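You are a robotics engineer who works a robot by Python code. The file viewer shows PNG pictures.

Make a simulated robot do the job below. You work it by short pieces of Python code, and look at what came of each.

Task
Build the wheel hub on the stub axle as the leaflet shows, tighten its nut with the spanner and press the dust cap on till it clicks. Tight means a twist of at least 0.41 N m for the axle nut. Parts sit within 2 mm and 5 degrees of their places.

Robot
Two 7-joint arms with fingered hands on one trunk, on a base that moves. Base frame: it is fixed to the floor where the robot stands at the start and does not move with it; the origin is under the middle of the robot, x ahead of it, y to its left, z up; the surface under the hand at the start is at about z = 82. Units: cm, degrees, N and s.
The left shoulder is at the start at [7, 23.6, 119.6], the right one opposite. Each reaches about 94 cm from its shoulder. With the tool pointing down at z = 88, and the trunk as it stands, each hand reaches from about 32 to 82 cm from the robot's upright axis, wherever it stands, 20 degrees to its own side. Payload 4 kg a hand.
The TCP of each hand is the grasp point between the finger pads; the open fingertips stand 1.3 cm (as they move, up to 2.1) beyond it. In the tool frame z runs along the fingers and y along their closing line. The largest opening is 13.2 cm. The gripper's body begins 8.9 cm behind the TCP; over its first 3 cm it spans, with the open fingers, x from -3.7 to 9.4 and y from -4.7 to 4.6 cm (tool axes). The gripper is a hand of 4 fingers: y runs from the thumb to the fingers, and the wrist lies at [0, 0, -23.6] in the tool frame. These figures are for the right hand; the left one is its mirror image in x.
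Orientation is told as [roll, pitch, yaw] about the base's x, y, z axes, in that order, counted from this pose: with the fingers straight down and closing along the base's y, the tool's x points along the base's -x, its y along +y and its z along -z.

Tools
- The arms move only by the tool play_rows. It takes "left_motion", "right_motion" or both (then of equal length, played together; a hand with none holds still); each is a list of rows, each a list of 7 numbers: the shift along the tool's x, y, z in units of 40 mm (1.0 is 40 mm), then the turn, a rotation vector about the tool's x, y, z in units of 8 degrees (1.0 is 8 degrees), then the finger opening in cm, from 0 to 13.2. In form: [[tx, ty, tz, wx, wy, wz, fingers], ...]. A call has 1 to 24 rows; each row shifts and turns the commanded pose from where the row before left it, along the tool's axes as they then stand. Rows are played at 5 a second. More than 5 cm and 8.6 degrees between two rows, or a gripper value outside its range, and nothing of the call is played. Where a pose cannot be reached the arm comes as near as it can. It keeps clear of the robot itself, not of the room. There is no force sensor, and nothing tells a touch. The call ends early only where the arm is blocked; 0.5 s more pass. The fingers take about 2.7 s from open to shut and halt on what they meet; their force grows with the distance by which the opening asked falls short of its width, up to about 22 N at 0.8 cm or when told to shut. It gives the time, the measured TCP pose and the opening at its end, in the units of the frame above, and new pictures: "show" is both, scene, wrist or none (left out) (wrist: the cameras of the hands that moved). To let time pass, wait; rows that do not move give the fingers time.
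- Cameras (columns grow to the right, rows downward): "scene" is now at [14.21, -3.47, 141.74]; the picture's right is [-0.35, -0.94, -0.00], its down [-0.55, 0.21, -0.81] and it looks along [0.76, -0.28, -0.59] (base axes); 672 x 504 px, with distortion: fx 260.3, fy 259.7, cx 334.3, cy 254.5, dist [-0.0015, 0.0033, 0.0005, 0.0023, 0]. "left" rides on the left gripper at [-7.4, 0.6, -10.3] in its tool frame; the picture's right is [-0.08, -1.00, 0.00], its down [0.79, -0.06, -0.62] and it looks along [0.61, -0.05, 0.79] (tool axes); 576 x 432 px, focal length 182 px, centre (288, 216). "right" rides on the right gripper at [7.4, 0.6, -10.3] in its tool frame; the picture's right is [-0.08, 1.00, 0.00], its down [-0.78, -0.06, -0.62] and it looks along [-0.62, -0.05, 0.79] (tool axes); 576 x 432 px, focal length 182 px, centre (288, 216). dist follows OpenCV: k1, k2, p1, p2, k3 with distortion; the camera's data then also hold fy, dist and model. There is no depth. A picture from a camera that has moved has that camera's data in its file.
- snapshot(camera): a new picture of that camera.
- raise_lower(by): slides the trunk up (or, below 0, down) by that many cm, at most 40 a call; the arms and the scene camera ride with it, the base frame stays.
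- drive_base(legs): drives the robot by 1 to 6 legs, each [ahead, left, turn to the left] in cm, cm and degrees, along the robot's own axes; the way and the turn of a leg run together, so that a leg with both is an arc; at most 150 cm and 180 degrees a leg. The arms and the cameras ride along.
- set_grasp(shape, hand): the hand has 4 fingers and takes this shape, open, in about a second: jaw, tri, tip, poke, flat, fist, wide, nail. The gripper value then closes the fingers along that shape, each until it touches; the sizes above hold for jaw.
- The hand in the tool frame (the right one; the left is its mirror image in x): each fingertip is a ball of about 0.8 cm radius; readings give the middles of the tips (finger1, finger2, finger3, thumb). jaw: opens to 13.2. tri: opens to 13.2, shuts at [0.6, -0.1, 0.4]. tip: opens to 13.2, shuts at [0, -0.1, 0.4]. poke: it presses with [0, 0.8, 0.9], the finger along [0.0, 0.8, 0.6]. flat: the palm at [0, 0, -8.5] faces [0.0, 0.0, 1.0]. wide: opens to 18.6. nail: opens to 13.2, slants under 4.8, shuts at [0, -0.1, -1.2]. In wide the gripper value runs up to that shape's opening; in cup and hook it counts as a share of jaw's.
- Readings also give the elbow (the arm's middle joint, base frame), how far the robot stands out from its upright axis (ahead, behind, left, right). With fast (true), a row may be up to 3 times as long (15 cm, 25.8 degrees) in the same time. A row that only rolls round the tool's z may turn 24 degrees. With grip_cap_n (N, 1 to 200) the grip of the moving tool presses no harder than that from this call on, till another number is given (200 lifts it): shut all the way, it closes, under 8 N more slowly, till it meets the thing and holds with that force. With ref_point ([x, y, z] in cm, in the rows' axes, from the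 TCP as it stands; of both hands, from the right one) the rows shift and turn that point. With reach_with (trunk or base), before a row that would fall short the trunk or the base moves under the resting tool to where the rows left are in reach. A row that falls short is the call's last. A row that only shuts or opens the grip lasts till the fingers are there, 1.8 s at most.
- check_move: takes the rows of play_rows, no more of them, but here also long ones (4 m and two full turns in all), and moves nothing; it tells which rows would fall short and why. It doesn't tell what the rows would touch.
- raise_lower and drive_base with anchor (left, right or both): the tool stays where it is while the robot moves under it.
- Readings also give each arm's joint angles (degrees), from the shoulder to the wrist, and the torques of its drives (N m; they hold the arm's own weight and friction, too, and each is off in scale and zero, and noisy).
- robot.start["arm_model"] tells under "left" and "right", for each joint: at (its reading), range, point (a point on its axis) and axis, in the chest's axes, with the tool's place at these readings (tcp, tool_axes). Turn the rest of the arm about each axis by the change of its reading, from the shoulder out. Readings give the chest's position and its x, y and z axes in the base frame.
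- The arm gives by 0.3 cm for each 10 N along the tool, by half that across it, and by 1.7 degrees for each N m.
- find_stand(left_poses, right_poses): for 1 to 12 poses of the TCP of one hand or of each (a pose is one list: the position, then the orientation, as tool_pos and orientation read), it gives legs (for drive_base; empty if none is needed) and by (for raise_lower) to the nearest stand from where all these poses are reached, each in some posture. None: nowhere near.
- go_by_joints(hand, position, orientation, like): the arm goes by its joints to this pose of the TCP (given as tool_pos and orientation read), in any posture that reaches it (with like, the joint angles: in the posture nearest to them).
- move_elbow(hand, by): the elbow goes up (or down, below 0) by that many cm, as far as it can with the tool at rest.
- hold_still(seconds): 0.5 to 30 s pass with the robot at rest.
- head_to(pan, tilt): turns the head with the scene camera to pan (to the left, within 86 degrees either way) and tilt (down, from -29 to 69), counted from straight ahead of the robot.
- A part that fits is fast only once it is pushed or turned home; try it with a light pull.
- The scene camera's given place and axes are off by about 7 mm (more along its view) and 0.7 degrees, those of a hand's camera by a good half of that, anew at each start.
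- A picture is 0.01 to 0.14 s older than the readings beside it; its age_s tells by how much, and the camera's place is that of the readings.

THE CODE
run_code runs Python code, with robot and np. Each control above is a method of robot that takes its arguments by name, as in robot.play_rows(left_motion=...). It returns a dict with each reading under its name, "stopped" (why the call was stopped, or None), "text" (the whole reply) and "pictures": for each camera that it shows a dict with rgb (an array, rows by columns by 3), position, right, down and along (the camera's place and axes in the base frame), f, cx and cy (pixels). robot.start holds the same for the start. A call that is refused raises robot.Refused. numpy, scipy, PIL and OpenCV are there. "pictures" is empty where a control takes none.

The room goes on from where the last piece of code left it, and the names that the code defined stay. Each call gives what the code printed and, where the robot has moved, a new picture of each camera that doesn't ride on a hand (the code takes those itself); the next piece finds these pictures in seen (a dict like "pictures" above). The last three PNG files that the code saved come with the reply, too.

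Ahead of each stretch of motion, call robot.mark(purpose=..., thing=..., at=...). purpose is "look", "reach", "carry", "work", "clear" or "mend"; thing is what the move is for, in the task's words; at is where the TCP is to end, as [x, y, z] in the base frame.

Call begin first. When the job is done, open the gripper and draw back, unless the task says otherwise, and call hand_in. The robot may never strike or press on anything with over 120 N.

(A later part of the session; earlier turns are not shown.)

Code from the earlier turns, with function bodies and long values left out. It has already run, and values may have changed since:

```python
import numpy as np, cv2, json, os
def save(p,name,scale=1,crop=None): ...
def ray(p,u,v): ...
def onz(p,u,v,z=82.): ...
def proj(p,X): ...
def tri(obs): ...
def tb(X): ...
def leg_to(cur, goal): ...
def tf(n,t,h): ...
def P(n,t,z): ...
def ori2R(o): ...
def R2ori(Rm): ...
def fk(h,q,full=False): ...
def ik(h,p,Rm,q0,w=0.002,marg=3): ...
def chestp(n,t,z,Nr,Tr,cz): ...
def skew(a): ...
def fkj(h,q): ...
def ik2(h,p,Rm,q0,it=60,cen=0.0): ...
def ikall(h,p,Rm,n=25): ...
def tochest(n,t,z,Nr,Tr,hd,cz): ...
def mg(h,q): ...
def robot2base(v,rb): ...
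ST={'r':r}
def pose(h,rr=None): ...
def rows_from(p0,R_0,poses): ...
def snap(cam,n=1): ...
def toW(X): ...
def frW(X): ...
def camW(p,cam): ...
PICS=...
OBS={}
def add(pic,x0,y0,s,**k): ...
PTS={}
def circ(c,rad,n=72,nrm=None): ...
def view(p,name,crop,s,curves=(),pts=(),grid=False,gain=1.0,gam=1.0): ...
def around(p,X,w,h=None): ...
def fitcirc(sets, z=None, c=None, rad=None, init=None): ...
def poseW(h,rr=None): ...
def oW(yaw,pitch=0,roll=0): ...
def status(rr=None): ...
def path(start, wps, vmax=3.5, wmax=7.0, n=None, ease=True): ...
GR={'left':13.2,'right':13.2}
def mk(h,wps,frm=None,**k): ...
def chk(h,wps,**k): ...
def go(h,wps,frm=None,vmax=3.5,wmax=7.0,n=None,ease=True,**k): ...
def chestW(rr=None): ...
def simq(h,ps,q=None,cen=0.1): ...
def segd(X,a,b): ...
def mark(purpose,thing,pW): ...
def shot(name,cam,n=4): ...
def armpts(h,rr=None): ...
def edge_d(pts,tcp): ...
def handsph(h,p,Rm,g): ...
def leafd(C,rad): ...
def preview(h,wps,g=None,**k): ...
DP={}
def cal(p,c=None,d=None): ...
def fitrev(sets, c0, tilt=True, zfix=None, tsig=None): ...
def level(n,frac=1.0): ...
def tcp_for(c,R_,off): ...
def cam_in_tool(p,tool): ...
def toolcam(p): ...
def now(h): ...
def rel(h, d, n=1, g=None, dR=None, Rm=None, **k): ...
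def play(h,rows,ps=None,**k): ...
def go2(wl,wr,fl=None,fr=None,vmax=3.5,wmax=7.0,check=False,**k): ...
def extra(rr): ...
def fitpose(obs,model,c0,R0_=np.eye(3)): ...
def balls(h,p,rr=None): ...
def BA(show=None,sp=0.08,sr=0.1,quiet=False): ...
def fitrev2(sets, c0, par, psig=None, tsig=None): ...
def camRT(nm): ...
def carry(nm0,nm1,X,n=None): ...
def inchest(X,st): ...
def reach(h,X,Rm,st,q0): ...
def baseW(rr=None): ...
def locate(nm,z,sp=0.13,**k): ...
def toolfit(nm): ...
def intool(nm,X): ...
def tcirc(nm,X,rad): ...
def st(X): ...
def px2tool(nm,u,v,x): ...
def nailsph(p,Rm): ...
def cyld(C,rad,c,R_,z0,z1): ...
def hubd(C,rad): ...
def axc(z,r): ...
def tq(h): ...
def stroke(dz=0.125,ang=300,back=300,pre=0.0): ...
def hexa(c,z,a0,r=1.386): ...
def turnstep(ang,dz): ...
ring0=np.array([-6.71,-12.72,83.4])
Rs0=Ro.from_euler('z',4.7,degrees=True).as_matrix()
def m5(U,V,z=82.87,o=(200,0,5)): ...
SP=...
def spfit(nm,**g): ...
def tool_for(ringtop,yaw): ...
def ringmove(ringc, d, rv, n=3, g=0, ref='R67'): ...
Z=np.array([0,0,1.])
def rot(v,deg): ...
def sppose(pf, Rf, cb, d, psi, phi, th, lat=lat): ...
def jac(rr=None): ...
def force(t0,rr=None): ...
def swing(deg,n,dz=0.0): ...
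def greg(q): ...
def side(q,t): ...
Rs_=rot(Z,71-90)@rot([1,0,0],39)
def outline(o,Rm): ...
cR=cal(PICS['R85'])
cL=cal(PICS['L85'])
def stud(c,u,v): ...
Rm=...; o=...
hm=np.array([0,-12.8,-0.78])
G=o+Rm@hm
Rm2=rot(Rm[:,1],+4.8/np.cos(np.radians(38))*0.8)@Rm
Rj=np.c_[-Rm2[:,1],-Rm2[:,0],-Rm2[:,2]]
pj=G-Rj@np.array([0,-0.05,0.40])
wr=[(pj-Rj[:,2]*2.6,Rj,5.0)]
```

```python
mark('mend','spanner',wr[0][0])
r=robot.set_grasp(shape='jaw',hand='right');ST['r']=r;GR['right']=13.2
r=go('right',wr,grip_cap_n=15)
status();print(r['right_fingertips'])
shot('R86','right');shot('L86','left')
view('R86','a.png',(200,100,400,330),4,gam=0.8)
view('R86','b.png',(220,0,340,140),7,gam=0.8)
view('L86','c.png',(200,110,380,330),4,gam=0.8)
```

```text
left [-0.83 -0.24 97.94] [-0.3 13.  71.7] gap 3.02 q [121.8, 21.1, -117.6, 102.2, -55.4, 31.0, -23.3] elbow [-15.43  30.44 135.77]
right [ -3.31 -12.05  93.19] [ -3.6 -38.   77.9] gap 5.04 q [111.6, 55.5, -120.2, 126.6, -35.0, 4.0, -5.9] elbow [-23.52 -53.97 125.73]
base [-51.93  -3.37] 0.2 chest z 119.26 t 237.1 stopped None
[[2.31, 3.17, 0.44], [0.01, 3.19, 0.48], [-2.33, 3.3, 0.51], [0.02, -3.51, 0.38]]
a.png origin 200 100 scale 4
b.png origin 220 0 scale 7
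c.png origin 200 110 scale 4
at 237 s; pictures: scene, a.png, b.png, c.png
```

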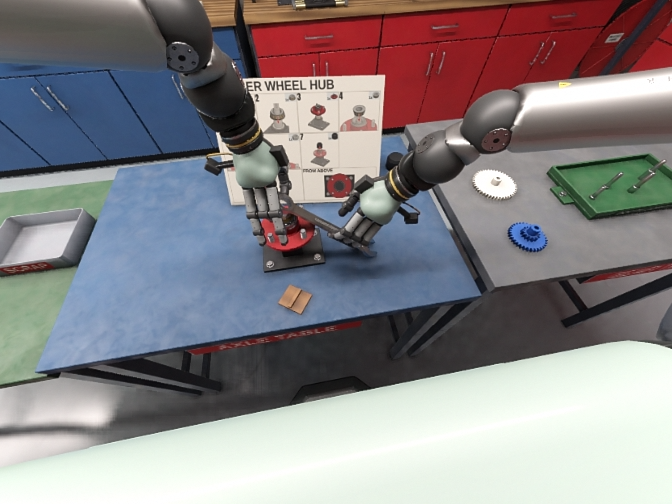

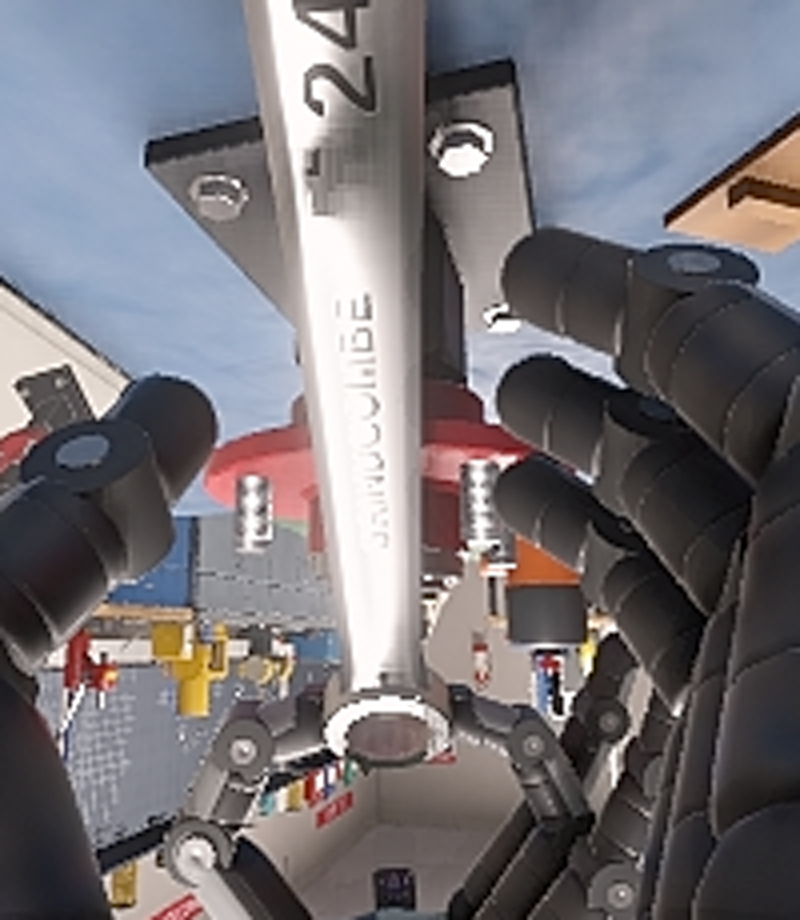

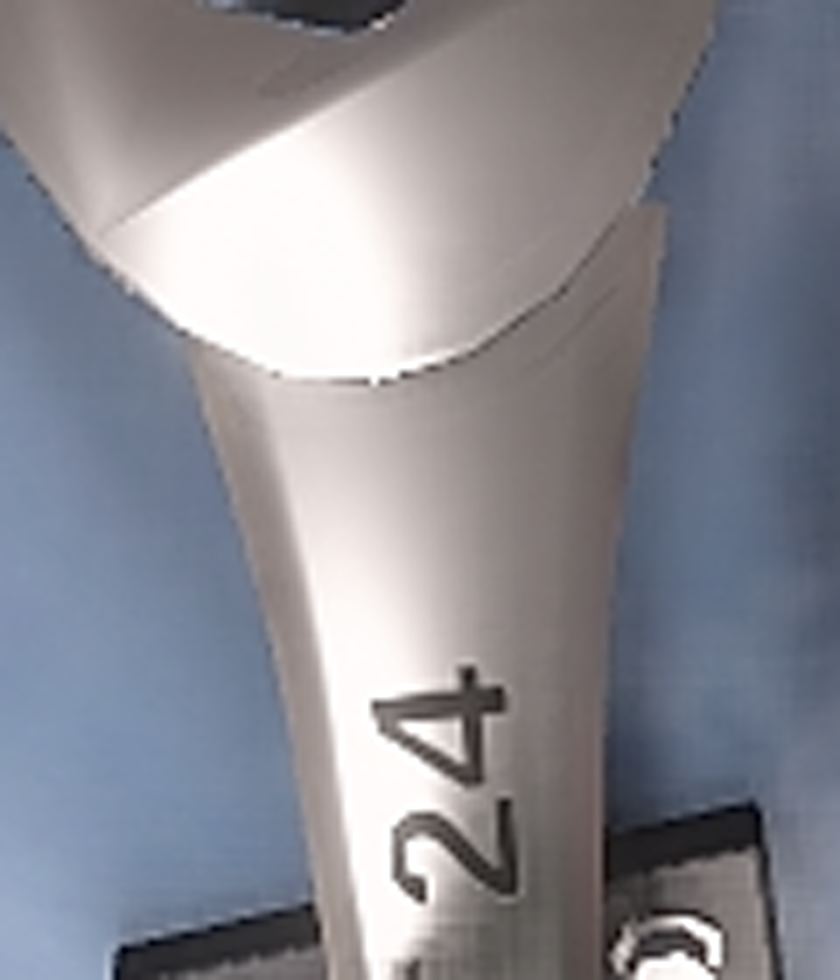

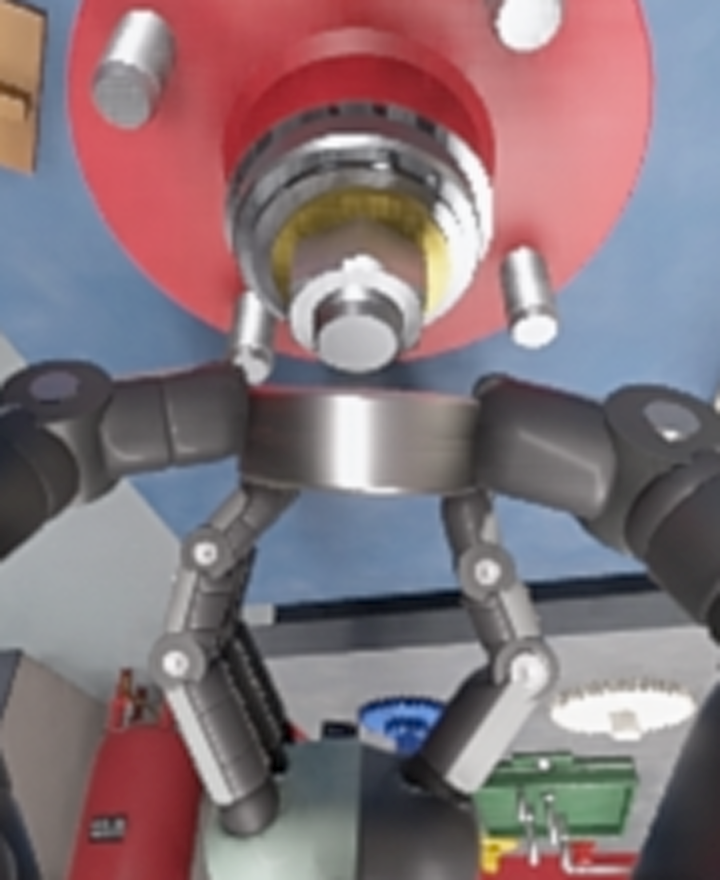

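```python
locate('R86',(200,100,4),pFR=(145,166),pNR=(515,81),wF=(665,226))
o2,Rm3=fitpose([('R86',(220,0,7),dict(a4=(373,714),f4=(506,700),b4=(467,665),c2=(518,897),d2=(513,800))),('R86',(200,100,4),dict(ring=(388,733),E=(355,296),G=(373,545),rl=(344,735),rr=(432,733))),('L85',(200,110,6),dict(ring=(535,722),rr=(408,714),rl=(662,730)))],SP,o,Rm2)
pf,Rf=toolfit('R86')
print(np.round(Rf.T@Rm3,3))
for y in [-10.5,-12.8,-15.1]: print(np.round(Rf.T@(o2+Rm3@[0,y,-0.78]-pf),2))
```

```text
R86 dp [-0.    0.09  0.11 -0.03  0.03  0.11] res {'pFR': 0.7, 'pNR': 0.7, 'wF': 0.5}
origin [-0.89 -0.72 99.54] axis tilt [-11.01 -34.47] yaw -14.2 res [-0.7 -0.5 -0.   0.3  1.2  0.5 -0.6  0.1 -0.4 -0.5  0.5  0.4 -0.3 -0.8
  1.8  1.1  0.2  0.4  0.8 -0.2  0.4 -0.2  0.5 -0.2  0.5 -0.2] sd [0.01 0.01 0.01] [0.32 0.52 0.45]
[[-0.   -1.    0.02]
 [-1.    0.   -0.  ]
 [ 0.   -0.02 -1.  ]]
[-2.62  0.04  3.04]
[-0.32  0.03  3.07]
[1.98 0.03 3.11]
at 237 s; pictures: none, as the robot has not moved
```

```python
p,R=poseW('right')
d=R@np.array([-0.3,0.08,2.67])
mark('mend','spanner',p+d)
r=play('right',rel('right',d*0.4,n=1,g=4.4)+rel('right',d*0.4,n=1,g=3.8)+rel('right',d*0.2,n=1,g=3.4))
status();print(r['right_fingertips'])
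shot('R87','right');shot('L87','left')
view('R87','a.png',(200,100,400,330),4,gam=0.8)
view('R87','b.png',(220,0,340,140),7,gam=0.8)
view('L87','c.png',(245,190,335,270),11,gam=0.8)
```

```text
left [-0.84 -0.23 97.95] [-0.3 13.  71.7] gap 3.02 q [121.8, 21.1, -117.6, 102.2, -55.5, 31.0, -23.3] elbow [-15.43  30.44 135.77]
right [ -3.05 -10.21  91.38] [ -3.6 -38.   77.9] gap 3.65 q [109.2, 51.6, -121.0, 125.0, -32.3, 1.3, -5.3] elbow [-21.6  -52.44 125.43]
base [-51.93  -3.37] 0.2 chest z 119.27 t 238.2 stopped None
[[2.27, 2.6, 0.45], [0.01, 2.63, 0.48], [-2.28, 2.59, 0.55], [-0.03, -2.71, 0.24]]
a.png origin 200 100 scale 4
b.png origin 220 0 scale 7
c.png origin 245 190 scale 11
at 238 s; pictures: scene, a.png, b.png, c.png
```

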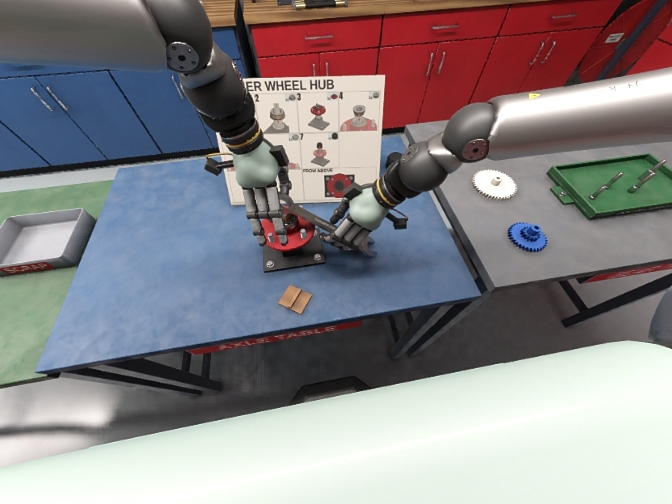

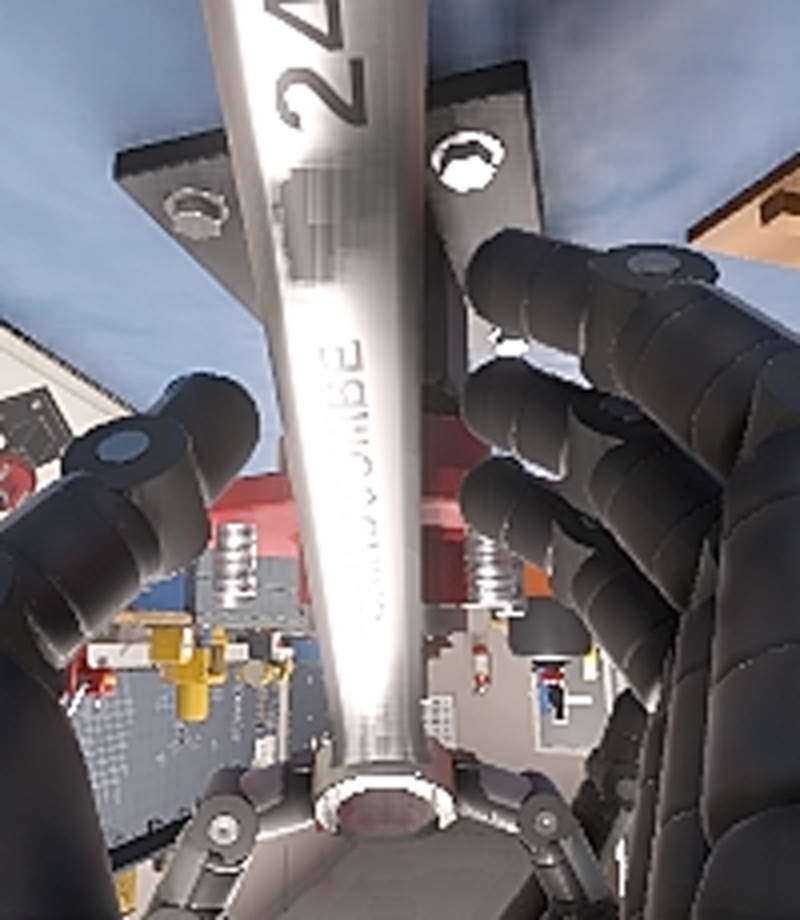

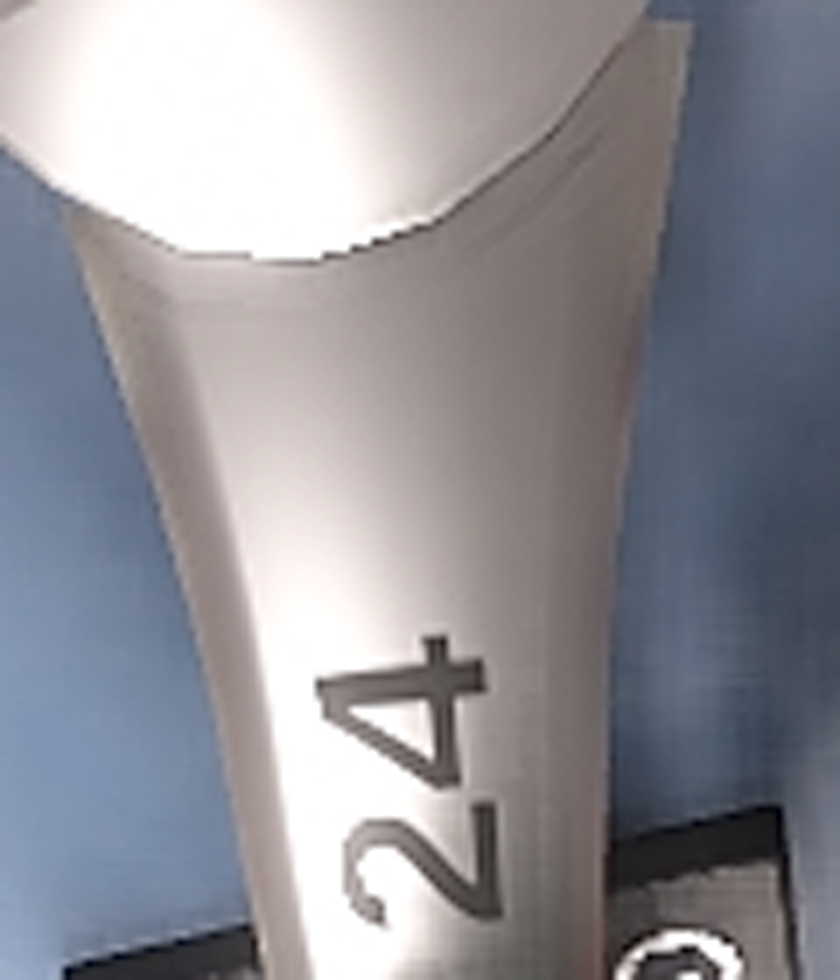

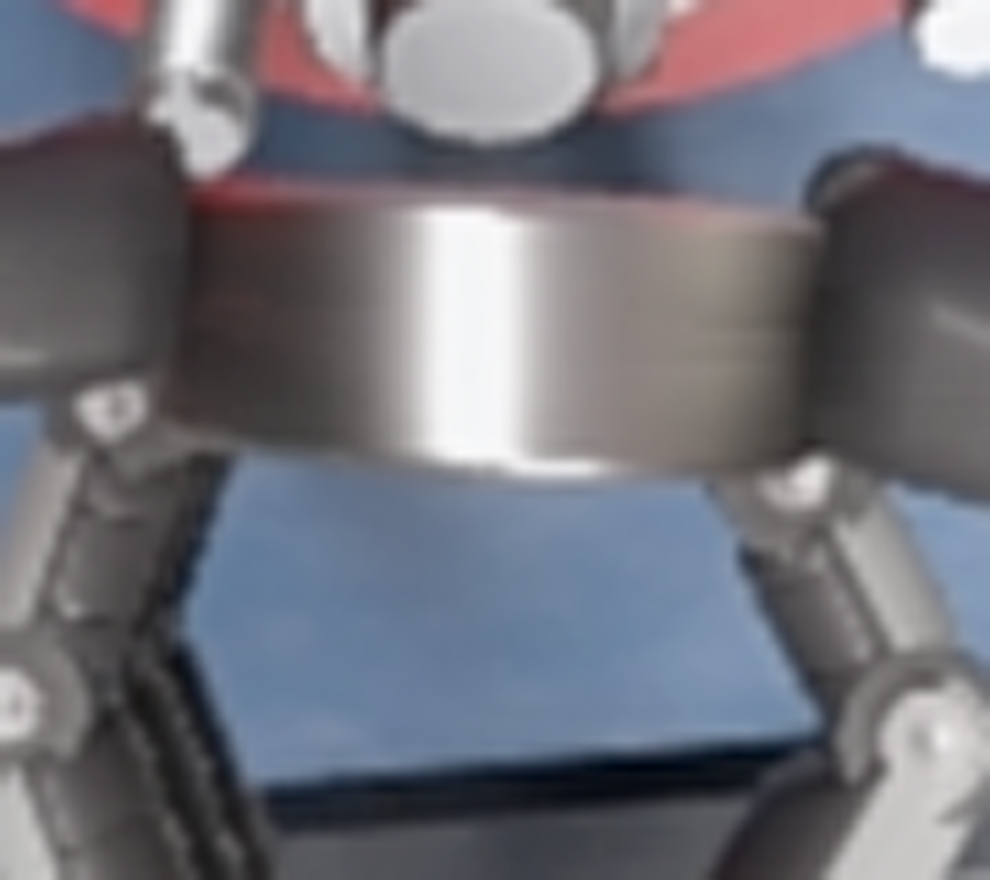

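```python
locate('R87',(200,100,4),pFR=(113,178),pNR=(528,86),wF=(688,246))
o3,Rm4=fitpose([('R87',(220,0,7),dict(a4=(318,700),f4=(485,678),b4=(435,635),c2=(502,918),d2=(495,803))),('R87',(200,100,4),dict(ring=(384,807),E=(342,343),rl=(334,809),rr=(434,807))),('L85',(200,110,6),dict(ring=(535,722),rr=(408,714),rl=(662,730)))],SP,o2,Rm3)
pf,Rf=toolfit('R87')
HT=[Rf.T@(o3+Rm4@[0,y,-0.78]-pf) for y in [-10.5,-12.8,-15.1]];print(np.round(HT,2))
print([np.round(Rf.T@(o2+Rm3@[0,y,-0.78]-pf),2) for y in [-12.8]])
# reference: on the table, R56
pf6,Rf6=toolfit('R56');print(np.round(Rf6.T@(ring0+Rs0@[0,-12.8,-0.78]-pf6),2))
```

```text
R87 dp [-0.05  0.05  0.04  0.02  0.07  0.  ] res {'pFR': 0.2, 'pNR': 0.7, 'wF': 0.8}
origin [-0.89 -0.68 99.51] axis tilt [-10.7  -34.26] yaw -14.1 res [-0.9 -1.3  0.1  0.3  1.6  0.3 -0.7  1.  -0.4 -0.5  0.7  1.6 -0.1 -0.4
  0.7  1.6  0.9  1.1  0.3 -0.8  0.4 -0.7  0.4 -0.9] sd [0.01 0.01 0.01] [0.24 0.49 0.43]
[[-2.21 -0.14  0.37]
 [ 0.09 -0.15  0.4 ]
 [ 2.39 -0.15  0.43]]
[array([ 0.1 , -0.15,  0.44])]
[-0.07 -0.12  0.94]
at 238 s; pictures: none, as the robot has not moved
```

```python
r=play('right',[[0,0,0,0,0,0,0]]*4,grip_cap_n=14)
status();print(r['right_fingertips'])
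shot('R88','right');shot('L88','left')
view('R88','a.png',(200,100,400,330),4,gam=0.8)
view('R88','b.png',(220,0,340,140),7,gam=0.8)
view('L88','c.png',(245,190,335,270),11,gam=0.8)
```

```text
left [-0.84 -0.25 97.95] [-0.3 13.  71.7] gap 3.02 q [121.8, 21.1, -117.6, 102.2, -55.4, 31.0, -23.3] elbow [-15.43  30.44 135.77]
right [ -3.07 -10.22  91.39] [ -3.6 -38.   77.9] gap 2.26 q [109.2, 51.6, -121.1, 125.0, -32.2, 1.4, -5.3] elbow [-21.6  -52.44 125.43]
base [-51.93  -3.37] 0.2 chest z 119.26 t 239.8 stopped None
[[2.3, 1.71, 0.48], [0.01, 1.62, 0.49], [-2.3, 1.49, 0.48], [-0.01, -2.1, 0.34]]
a.png origin 200 100 scale 4
b.png origin 220 0 scale 7
c.png origin 245 190 scale 11
at 240 s; pictures: scene, a.png, b.png, c.png
```

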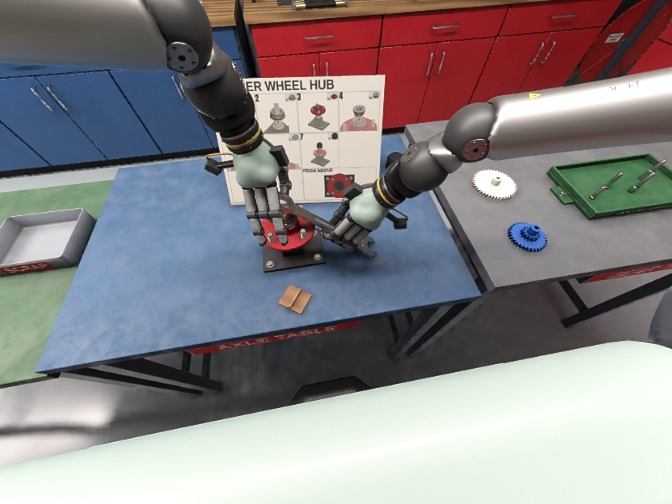

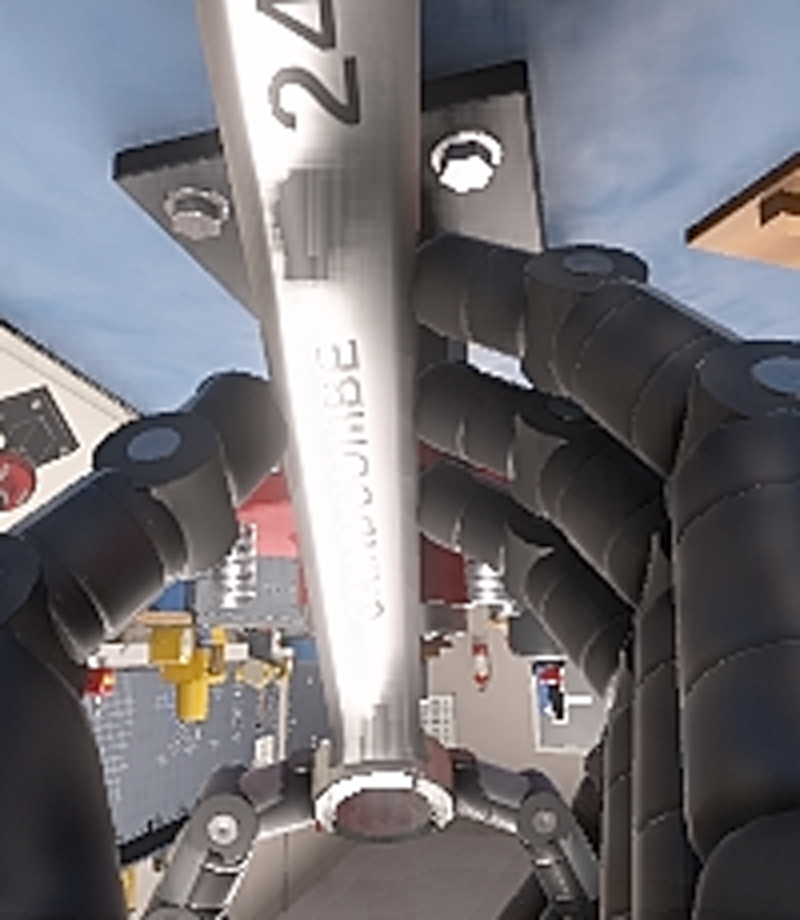

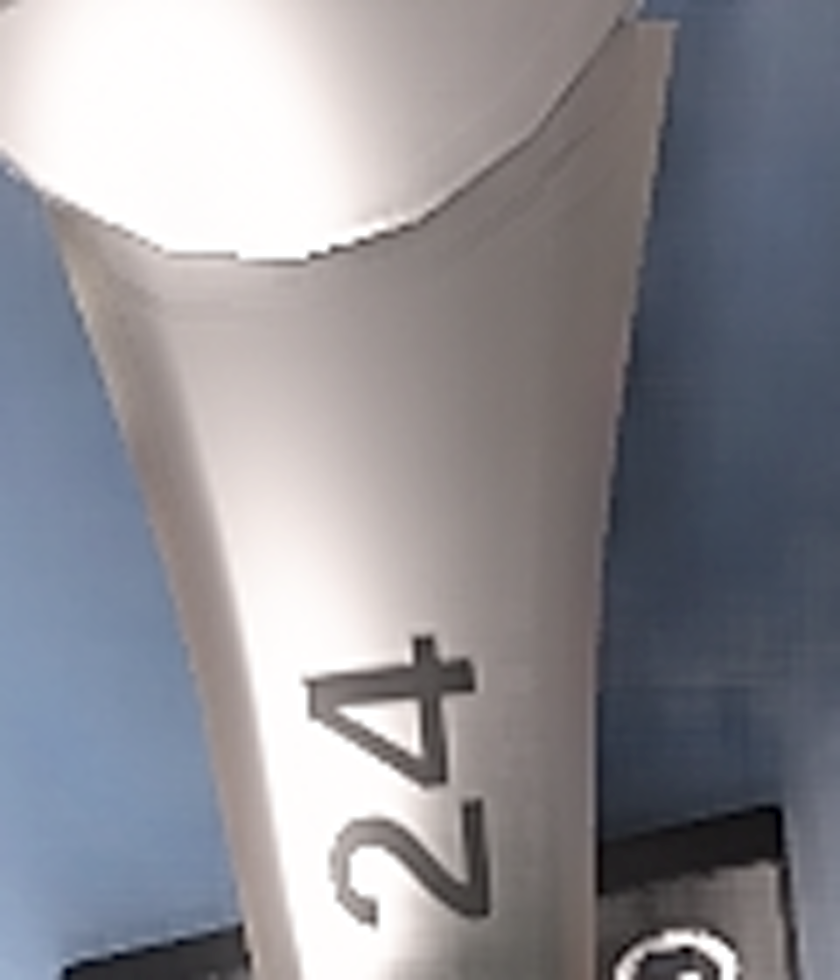

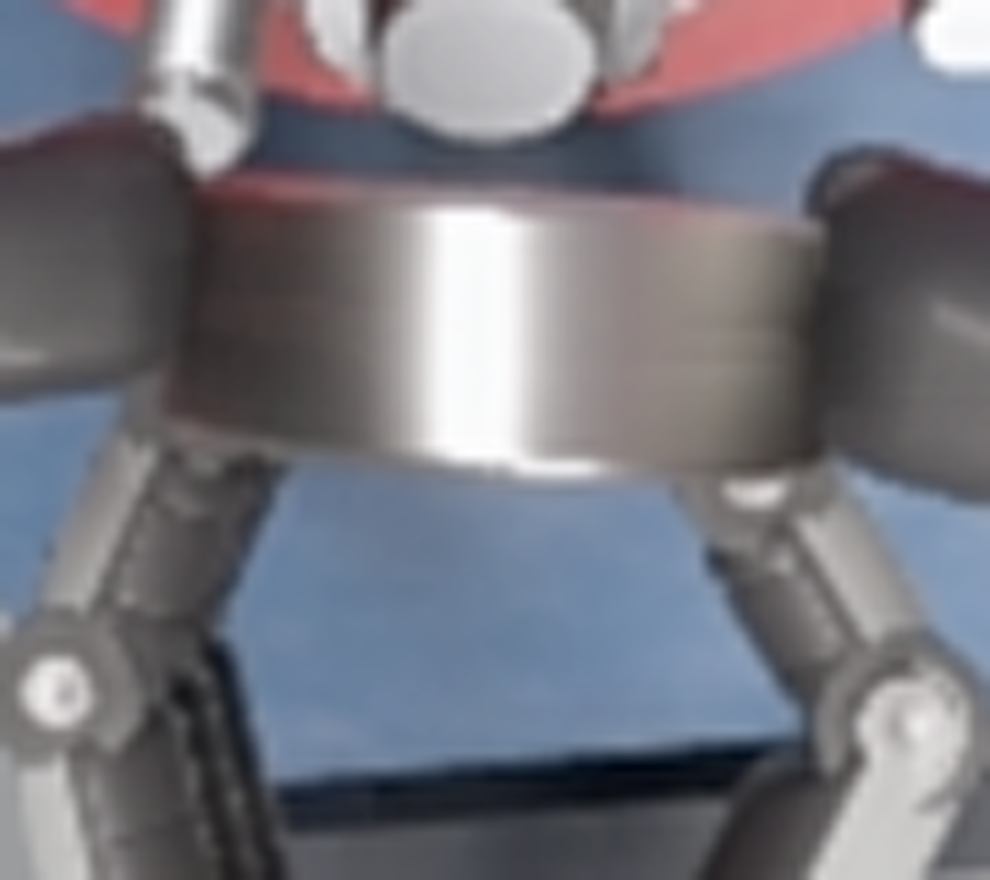

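```python
pf,Rf=toolfit('R87')
SPo=Rf.T@(o3-pf); SPR=Rf.T@Rm4
rc=o3-0.66*Rm4[:,2]
poses=[(rc+rot(-Rm4[:,0],a)@(pf-rc),rot(-Rm4[:,0],a)@Rf,0) for a in [1.2,2.8,4.0]]
print(np.round(poses[-1][0]-pf,2))
assert poses[-1][0][2]>pf[2]
mark('carry','spanner',poses[-1][0])
r=play('right',rows_from(pf,Rf,poses))
print(r['right_finger_gap'],r['right_fingertips'],tq('right'))
shot('R89','right');view('R89','a.png',(200,100,400,330),4,gam=0.8)
if 1.7<r['right_finger_gap']<2.5:
    r=play('left',[[0,0,0,0,0,0,4.9]])
    status();print(r['right_fingertips'],tq('right'))
    shot('R90','right');view('R90','b.png',(200,100,400,330),4,gam=0.8)
```

```text
[-0.16 -0.49  0.72]
2.27 [[2.3, 1.71, 0.48], [0.01, 1.62, 0.49], [-2.3, 1.49, 0.48], [-0.07, -2.17, 0.31]] [15.83 -1.8  11.66 -2.21  1.03 -0.04  0.16]
a.png origin 200 100 scale 4
left [-0.84 -0.24 97.98] [-0.3 13.  71.7] gap 4.93 q [121.9, 21.1, -117.6, 102.2, -55.5, 31.1, -23.3] elbow [-15.43  30.44 135.77]
right [ -3.3  -10.66  92.05] [ -2.9 -34.2  77.5] gap 2.27 q [111.8, 49.7, -120.4, 124.8, -36.8, 3.0, -2.2] elbow [-20.84 -51.47 127.06]
base [-51.93  -3.37] 0.2 chest z 119.26 t 242.5 stopped None
[[2.3, 1.71, 0.48], [0.01, 1.62, 0.49], [-2.3, 1.49, 0.48], [-0.07, -2.17, 0.31]] [15.88 -1.6  12.13 -1.46  1.52 -0.04  0.09]
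b.png origin 200 100 scale 4
at 243 s; pictures: scene, a.png, b.png
```

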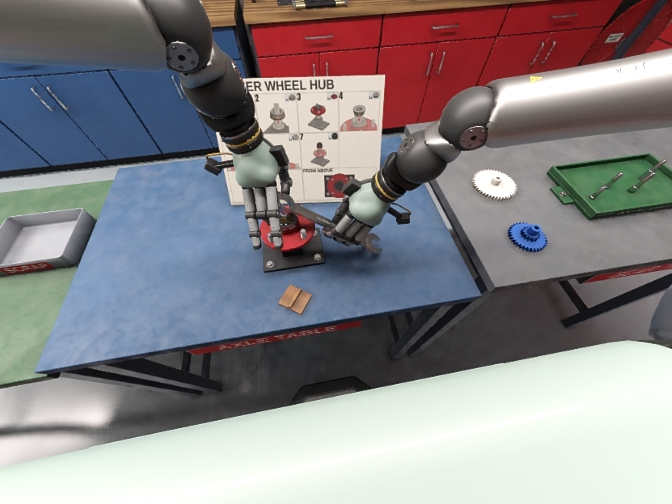

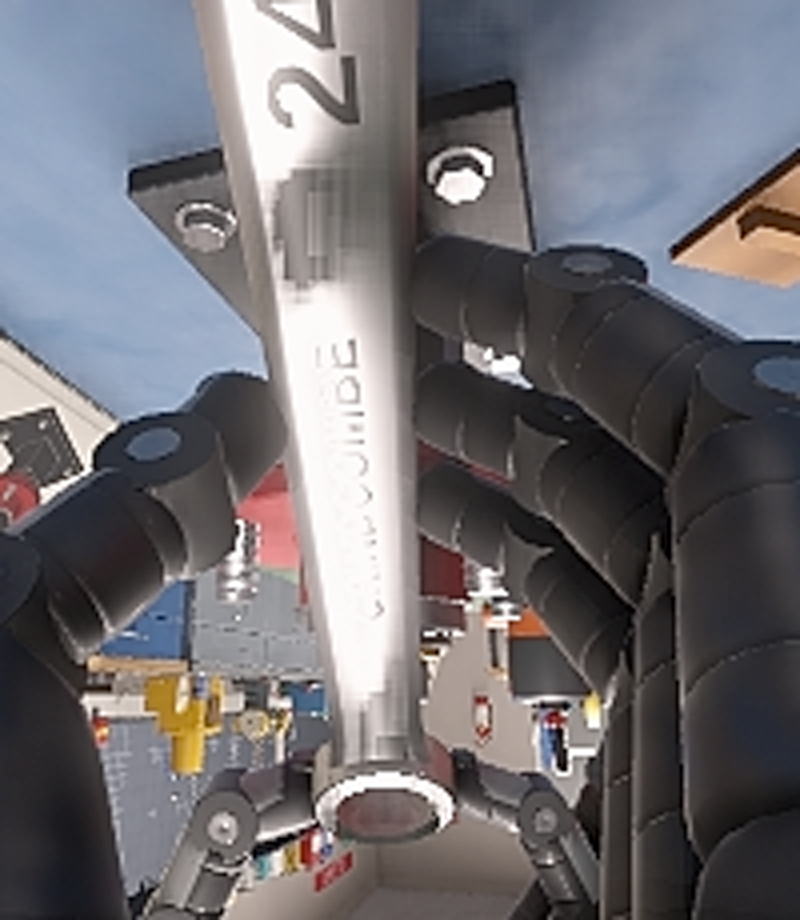

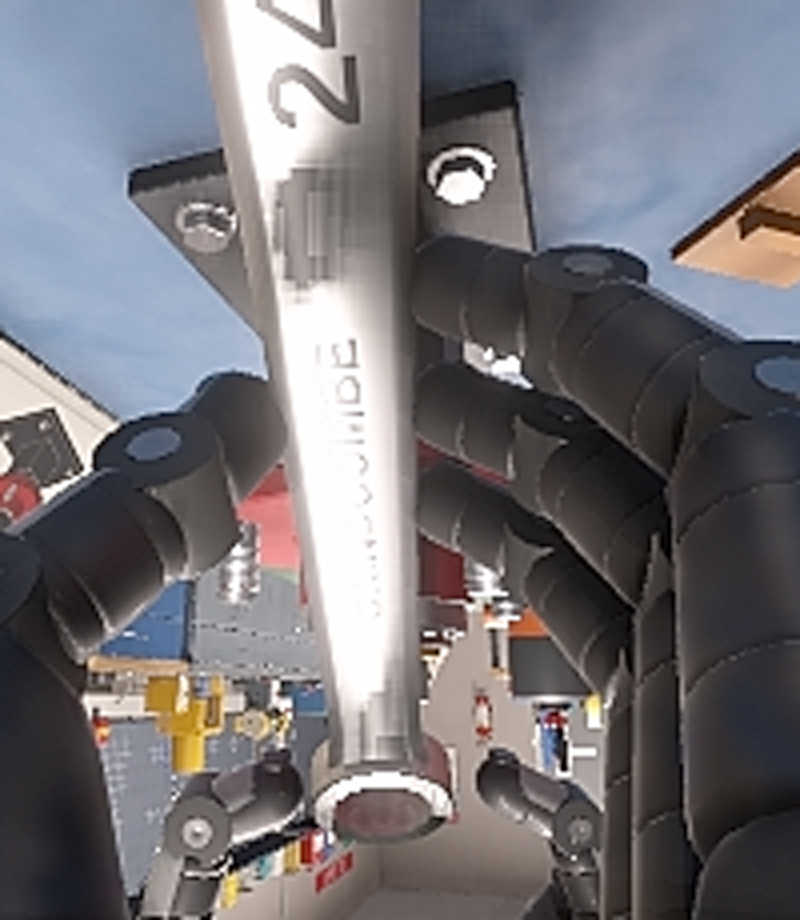

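```python
def tool_sp(ring,slant,yaw):
    Rs=rot(Z,yaw-90)@rot([1,0,0],slant);Rt=Rs@SPR.T
    return np.array(ring)-Rt@SPo,Rt
wr=[tool_sp([-2.2,-6.0,99.2],28,82)+(0,),tool_sp([-5.2,-11.4,93.5],15,90)+(0,),tool_sp([-6.6,-12.7,86.8],2.5,94.5)+(0,),tool_sp([-6.71,-12.72,84.3],0,94.7)+(0,)]
pl,Rl=poseW('left')
wl=[(pl+[0.8,3.5,1.0],oW(74,11),4.9),(np.array([-8.7,13,98.5]),oW(90),4.9)]
for w in wr: print(np.round(w[0],2),R2ori(w[1]))
if go2(wl,wr,check=True,vmax=2.5):
    mark('carry','spanner',wr[-1][0])
    r=go2(wl,wr,vmax=2.5)
    status();print(r['right_fingertips'],tq('right'))
    shot('R91','right');view('R91','b.png',(200,100,400,330),4,gam=0.8)
```

```text
[ -3.88 -16.91  92.9 ] [ -0.18 -27.29  81.89]
[ -5.35 -23.57  89.85] [ -0.21 -14.29  89.9 ]
[ -5.75 -25.34  85.87] [-0.23 -1.79 94.4 ]
[ -5.82 -25.39  83.92] [-0.23  0.71 94.6 ]
10 rows every row is in reach
left 
left [-8.54 13.09 98.39] [ 0.3  0.2 89.9] gap 4.93 q [131.6, 35.1, -120.7, 125.5, -66.6, 24.4, -4.0] elbow [-21.37  38.32 138.05]
right [ -5.86 -25.55  83.9 ] [-0.6  0.7 94.6] gap 2.27 q [111.7, 41.3, -126.7, 118.6, -63.6, 3.1, -21.4] elbow [-17.84 -47.52 128.13]
base [-51.93  -3.37] 0.2 chest z 119.3 t 245.4 stopped None
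[[2.3, 1.71, 0.48], [0.01, 1.62, 0.49], [-2.3, 1.54, 0.38], [-0.07, -2.17, 0.31]] [17.37 -1.28 10.05 -1.46 -0.17 -0.01  0.08]
b.png origin 200 100 scale 4
at 245 s; pictures: scene, b.png
```

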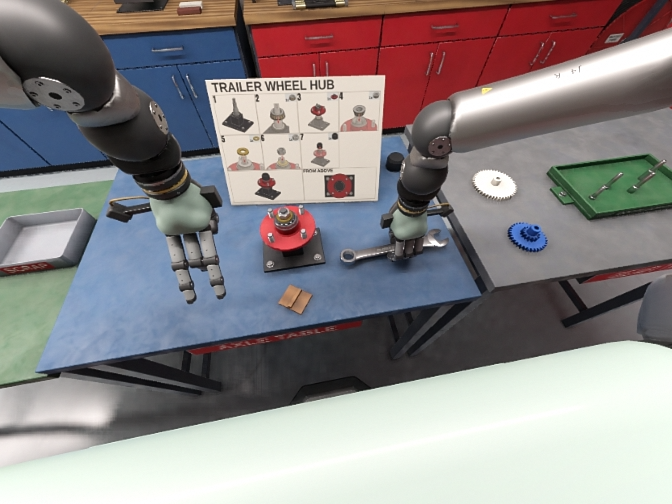

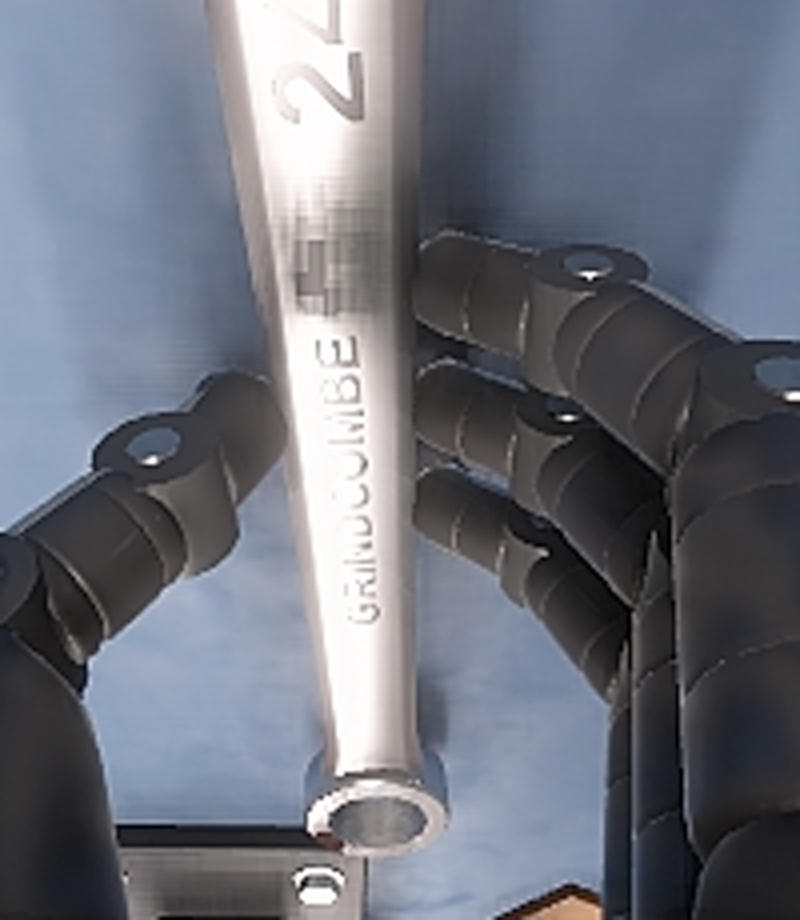

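```python
p,R=poseW('right')
mark('carry','spanner',p+[0,0,-0.6])
r=play('right',rel('right',[0,0,-0.6],n=2))
mark('clear','spanner',p+[0,0,5])
r=play('right',[[0,0,0,0,0,0,4.0]])
shot('R92','right');view('R92','b.png',(200,100,400,330),4,gam=0.8)
status()
cS=cal(PICS['S70'])
view('S70','a.png',(370,135,430,190),16,gam=0.6,curves=[circ(np.array([25.73,-34.63,82.15]),2.8),circ(np.array([25.73,-34.63,85.6]),2.3)])
```

```text
b.png origin 200 100 scale 4
left [-8.57 13.11 98.4 ] [ 0.3  0.2 89.9] gap 4.93 q [131.5, 35.1, -120.8, 125.3, -66.6, 24.4, -4.1] elbow [-21.37  38.32 138.05]
right [ -5.79 -25.44  83.39] [-0.4  0.5 94.9] gap 4.21 q [111.0, 41.3, -126.8, 118.0, -63.3, 3.1, -22.1] elbow [-17.94 -47.91 127.68]
base [-51.93  -3.37] 0.2 chest z 119.48 t 248.7 stopped None
a.png origin 370 135 scale 16
at 249 s; pictures: scene, b.png, a.png
```

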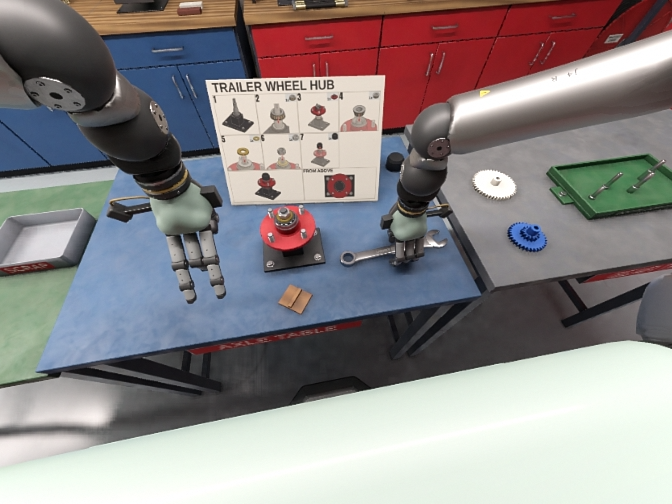

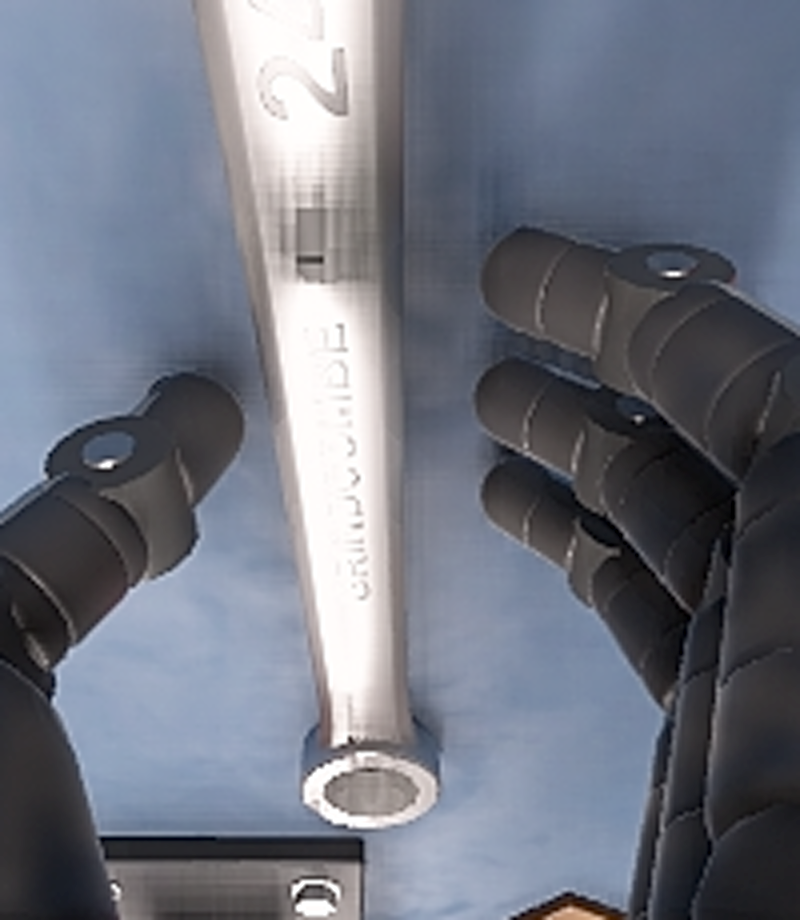

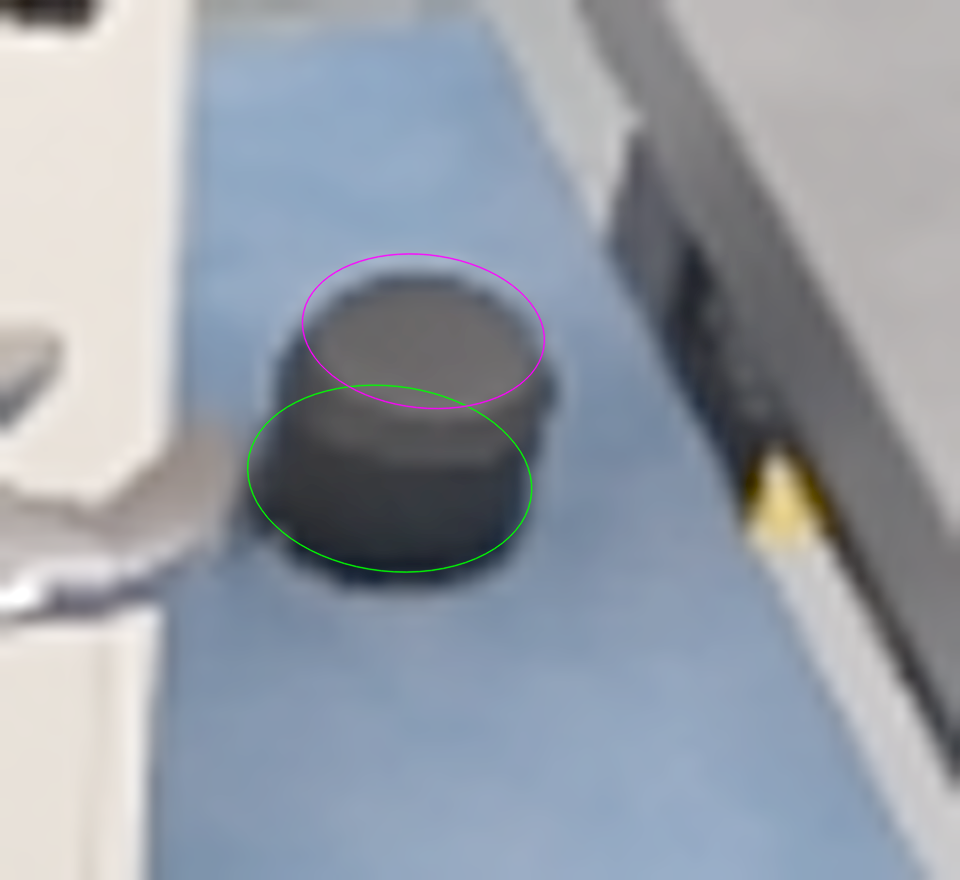

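```python
b=baseW();print(b)
q0=np.array(ST['r']['right_joint angles'])
for X in [(25.5,-34.6,85.0),(25.5,-34.6,92),(-0.7,0.04,97),(-0.7,0.04,102)]:
    for dx in [0,8]:
        print(X,dx,reach('right',np.array(X),oW(90),(b[0]+dx,b[1],b[2],119.4),q0))
for X in [(8,-36,92),(16,-36,92),(22,-35.5,92),(25.5,-34.6,90),(25.5,-34.6,84.5)]:
    print(X,round(leafd(*handsph('right',np.array(X),oW(90),8)),1))
print(reach('left',np.array([-0.6,13,98.4]),oW(90),(b[0]+8,b[1],b[2],119.4),np.array(ST['r']['left_joint angles'])))
print(ST['r']['stands out'])
```

```text
[-51.93  -3.37   0.2 ]
(25.5, -34.6, 85.0) 0 (array([  92.,    8., -147.,   20.,  -55.,   50.,  -58.]), 2.7, 0)
(25.5, -34.6, 85.0) 8 (array([  95.,   19., -122.,   39.,  -74.,   27.,  -68.]), 0.0, 10)
(25.5, -34.6, 92) 0 (array([  99.,    8., -147.,   23.,  -62.,   52.,  -62.]), 2.77, 0)
(25.5, -34.6, 92) 8 (array([ 106.,   19., -134.,   46.,  -72.,   38.,  -63.]), 0.0, 12)
(-0.7, 0.04, 97) 0 (array([ 120.,    2., -115.,   90.,  -66.,   30.,   -2.]), 0.0, 18)
(-0.7, 0.04, 97) 8 (array([ 119.,    6., -107.,  106.,  -69.,   24.,   10.]), 0.0, 15)
(-0.7, 0.04, 102) 0 (array([ 122.,    3., -110.,   87.,  -74.,   33.,   -6.]), 0.0, 10)
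(-0.7, 0.04, 102) 8 (array([ 125.,    7., -105.,  105.,  -70.,   31.,    9.]), 0.0, 14)
(8, -36, 92) 9.0
(16, -36, 92) 6.2
(22, -35.5, 92) 3.7
(25.5, -34.6, 90) 3.3
(25.5, -34.6, 84.5) 3.1
(array([ 131.,   34., -121.,  124.,  -66.,   24.,   -4.]), 0.0, 18)
[52.8, 28.8, 49.1, 52.6]
at 249 s; pictures: none, as the robot has not moved
```

```python
p,R=poseW('right')
wr=[(p+[0,0,4.0],R,5),(np.array([5.,-36,92]),oW(90),8.2)]
mark('reach','dust cap',[16,-36,92])
r=go('right',wr)
r=robot.drive_base(legs=[[11,0,0]]);ST['r']=r;extra(r)
status()
shot('R93','right');shot('S93','scene')
view('R93','a.png',(0,0,576,432),1.7,curves=[circ(np.array([25.73,-34.63,82.15]),2.8),circ(np.array([25.73,-34.63,85.6]),2.3)])
```

```text
left [ 2.4  13.   98.51] [-0.   0.2 89.9] gap 4.93 q [131.7, 35.2, -120.7, 125.7, -66.6, 24.2, -3.9] elbow [-10.68  38.09 137.99]
right [ 16.02 -35.98  91.9 ] [-0.1  0.4 89.8] gap 7.93 q [119.1, 43.2, -129.1, 92.8, -70.9, 19.4, -43.7] elbow [ -9.2  -48.65 130.72]
base [-40.61  -3.32] 0.2 chest z 119.49 t 252.7 stopped None
a.png origin 0 0 scale 1.7
at 253 s; pictures: scene, a.png
```

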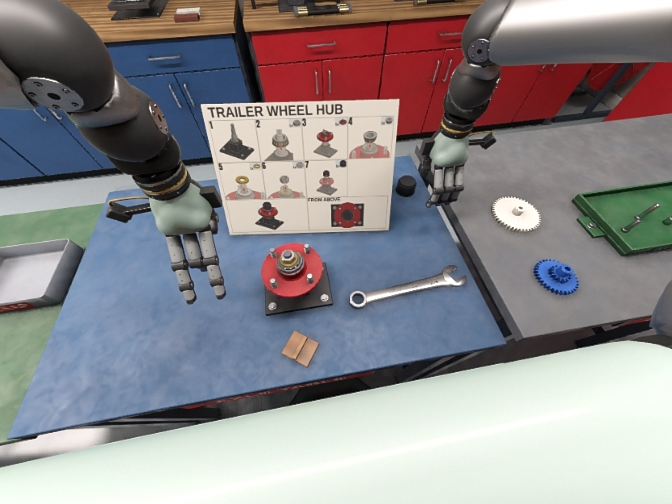

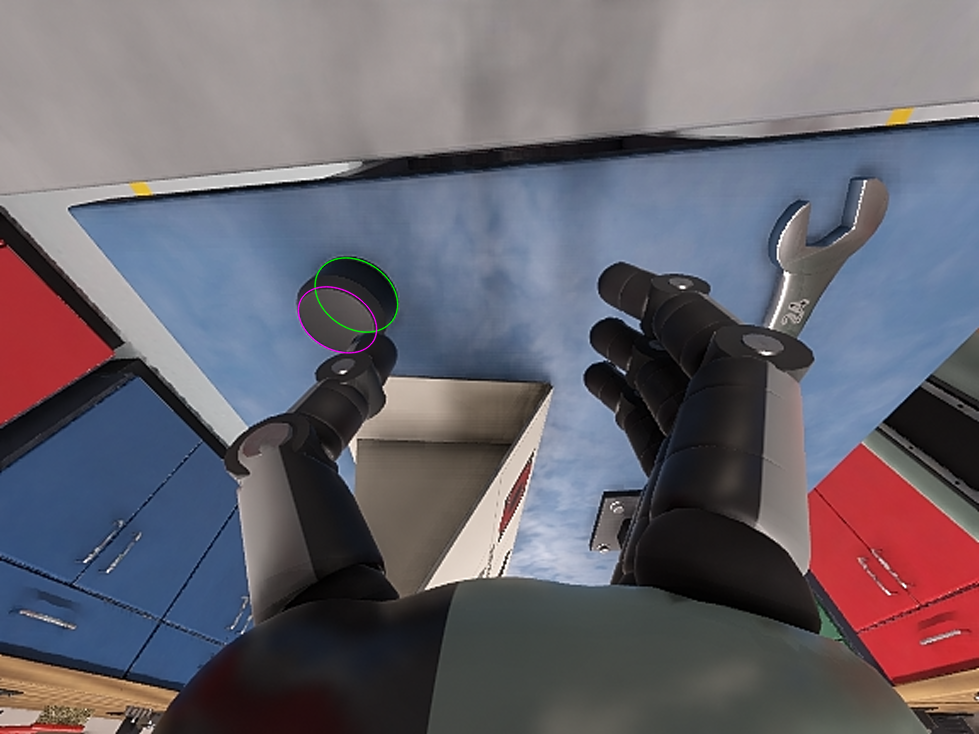

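```python
wr=[(np.array([23.5,-35.2,91.0]),oW(90),8.2),(np.array([25.7,-34.65,88.0]),oW(90),8.0)]
preview('right',wr,8)
if 'every row' in str(chk('right',wr+[(np.array([25.7,-34.65,84.5]),oW(90),7.6)])) or True:
    pass
```

```text
[ 18.35 -35.82  91.84] [ 115.   41. -126.   85.  -72.   20.  -48.] err 0.0 leaflet hand 4.9 arm 14.1
[ 22.37 -35.38  91.3 ] [ 111.   34. -125.   72.  -73.   23.  -53.] err 0.0 leaflet hand 3.5 arm 11.5
[ 24.93 -34.89  89.55] [ 106.   29. -125.   63.  -72.   25.  -57.] err 0.0 leaflet hand 3.6 arm 8.9
[ 25.7  -34.65  88.  ] [ 104.   28. -124.   59.  -72.   24.  -58.] err 0.0 leaflet hand 3.6 arm 7.2
5 rows
every row is in reach
right fingertips at the last pose, as now bent (base frame): [[84.1, -4.6, 84.0], [83.0, -6.6, 84.0], [81.9, -8.7, 84.0], [74.2, -1.9, 84.2]]
at 253 s; pictures: scene
```

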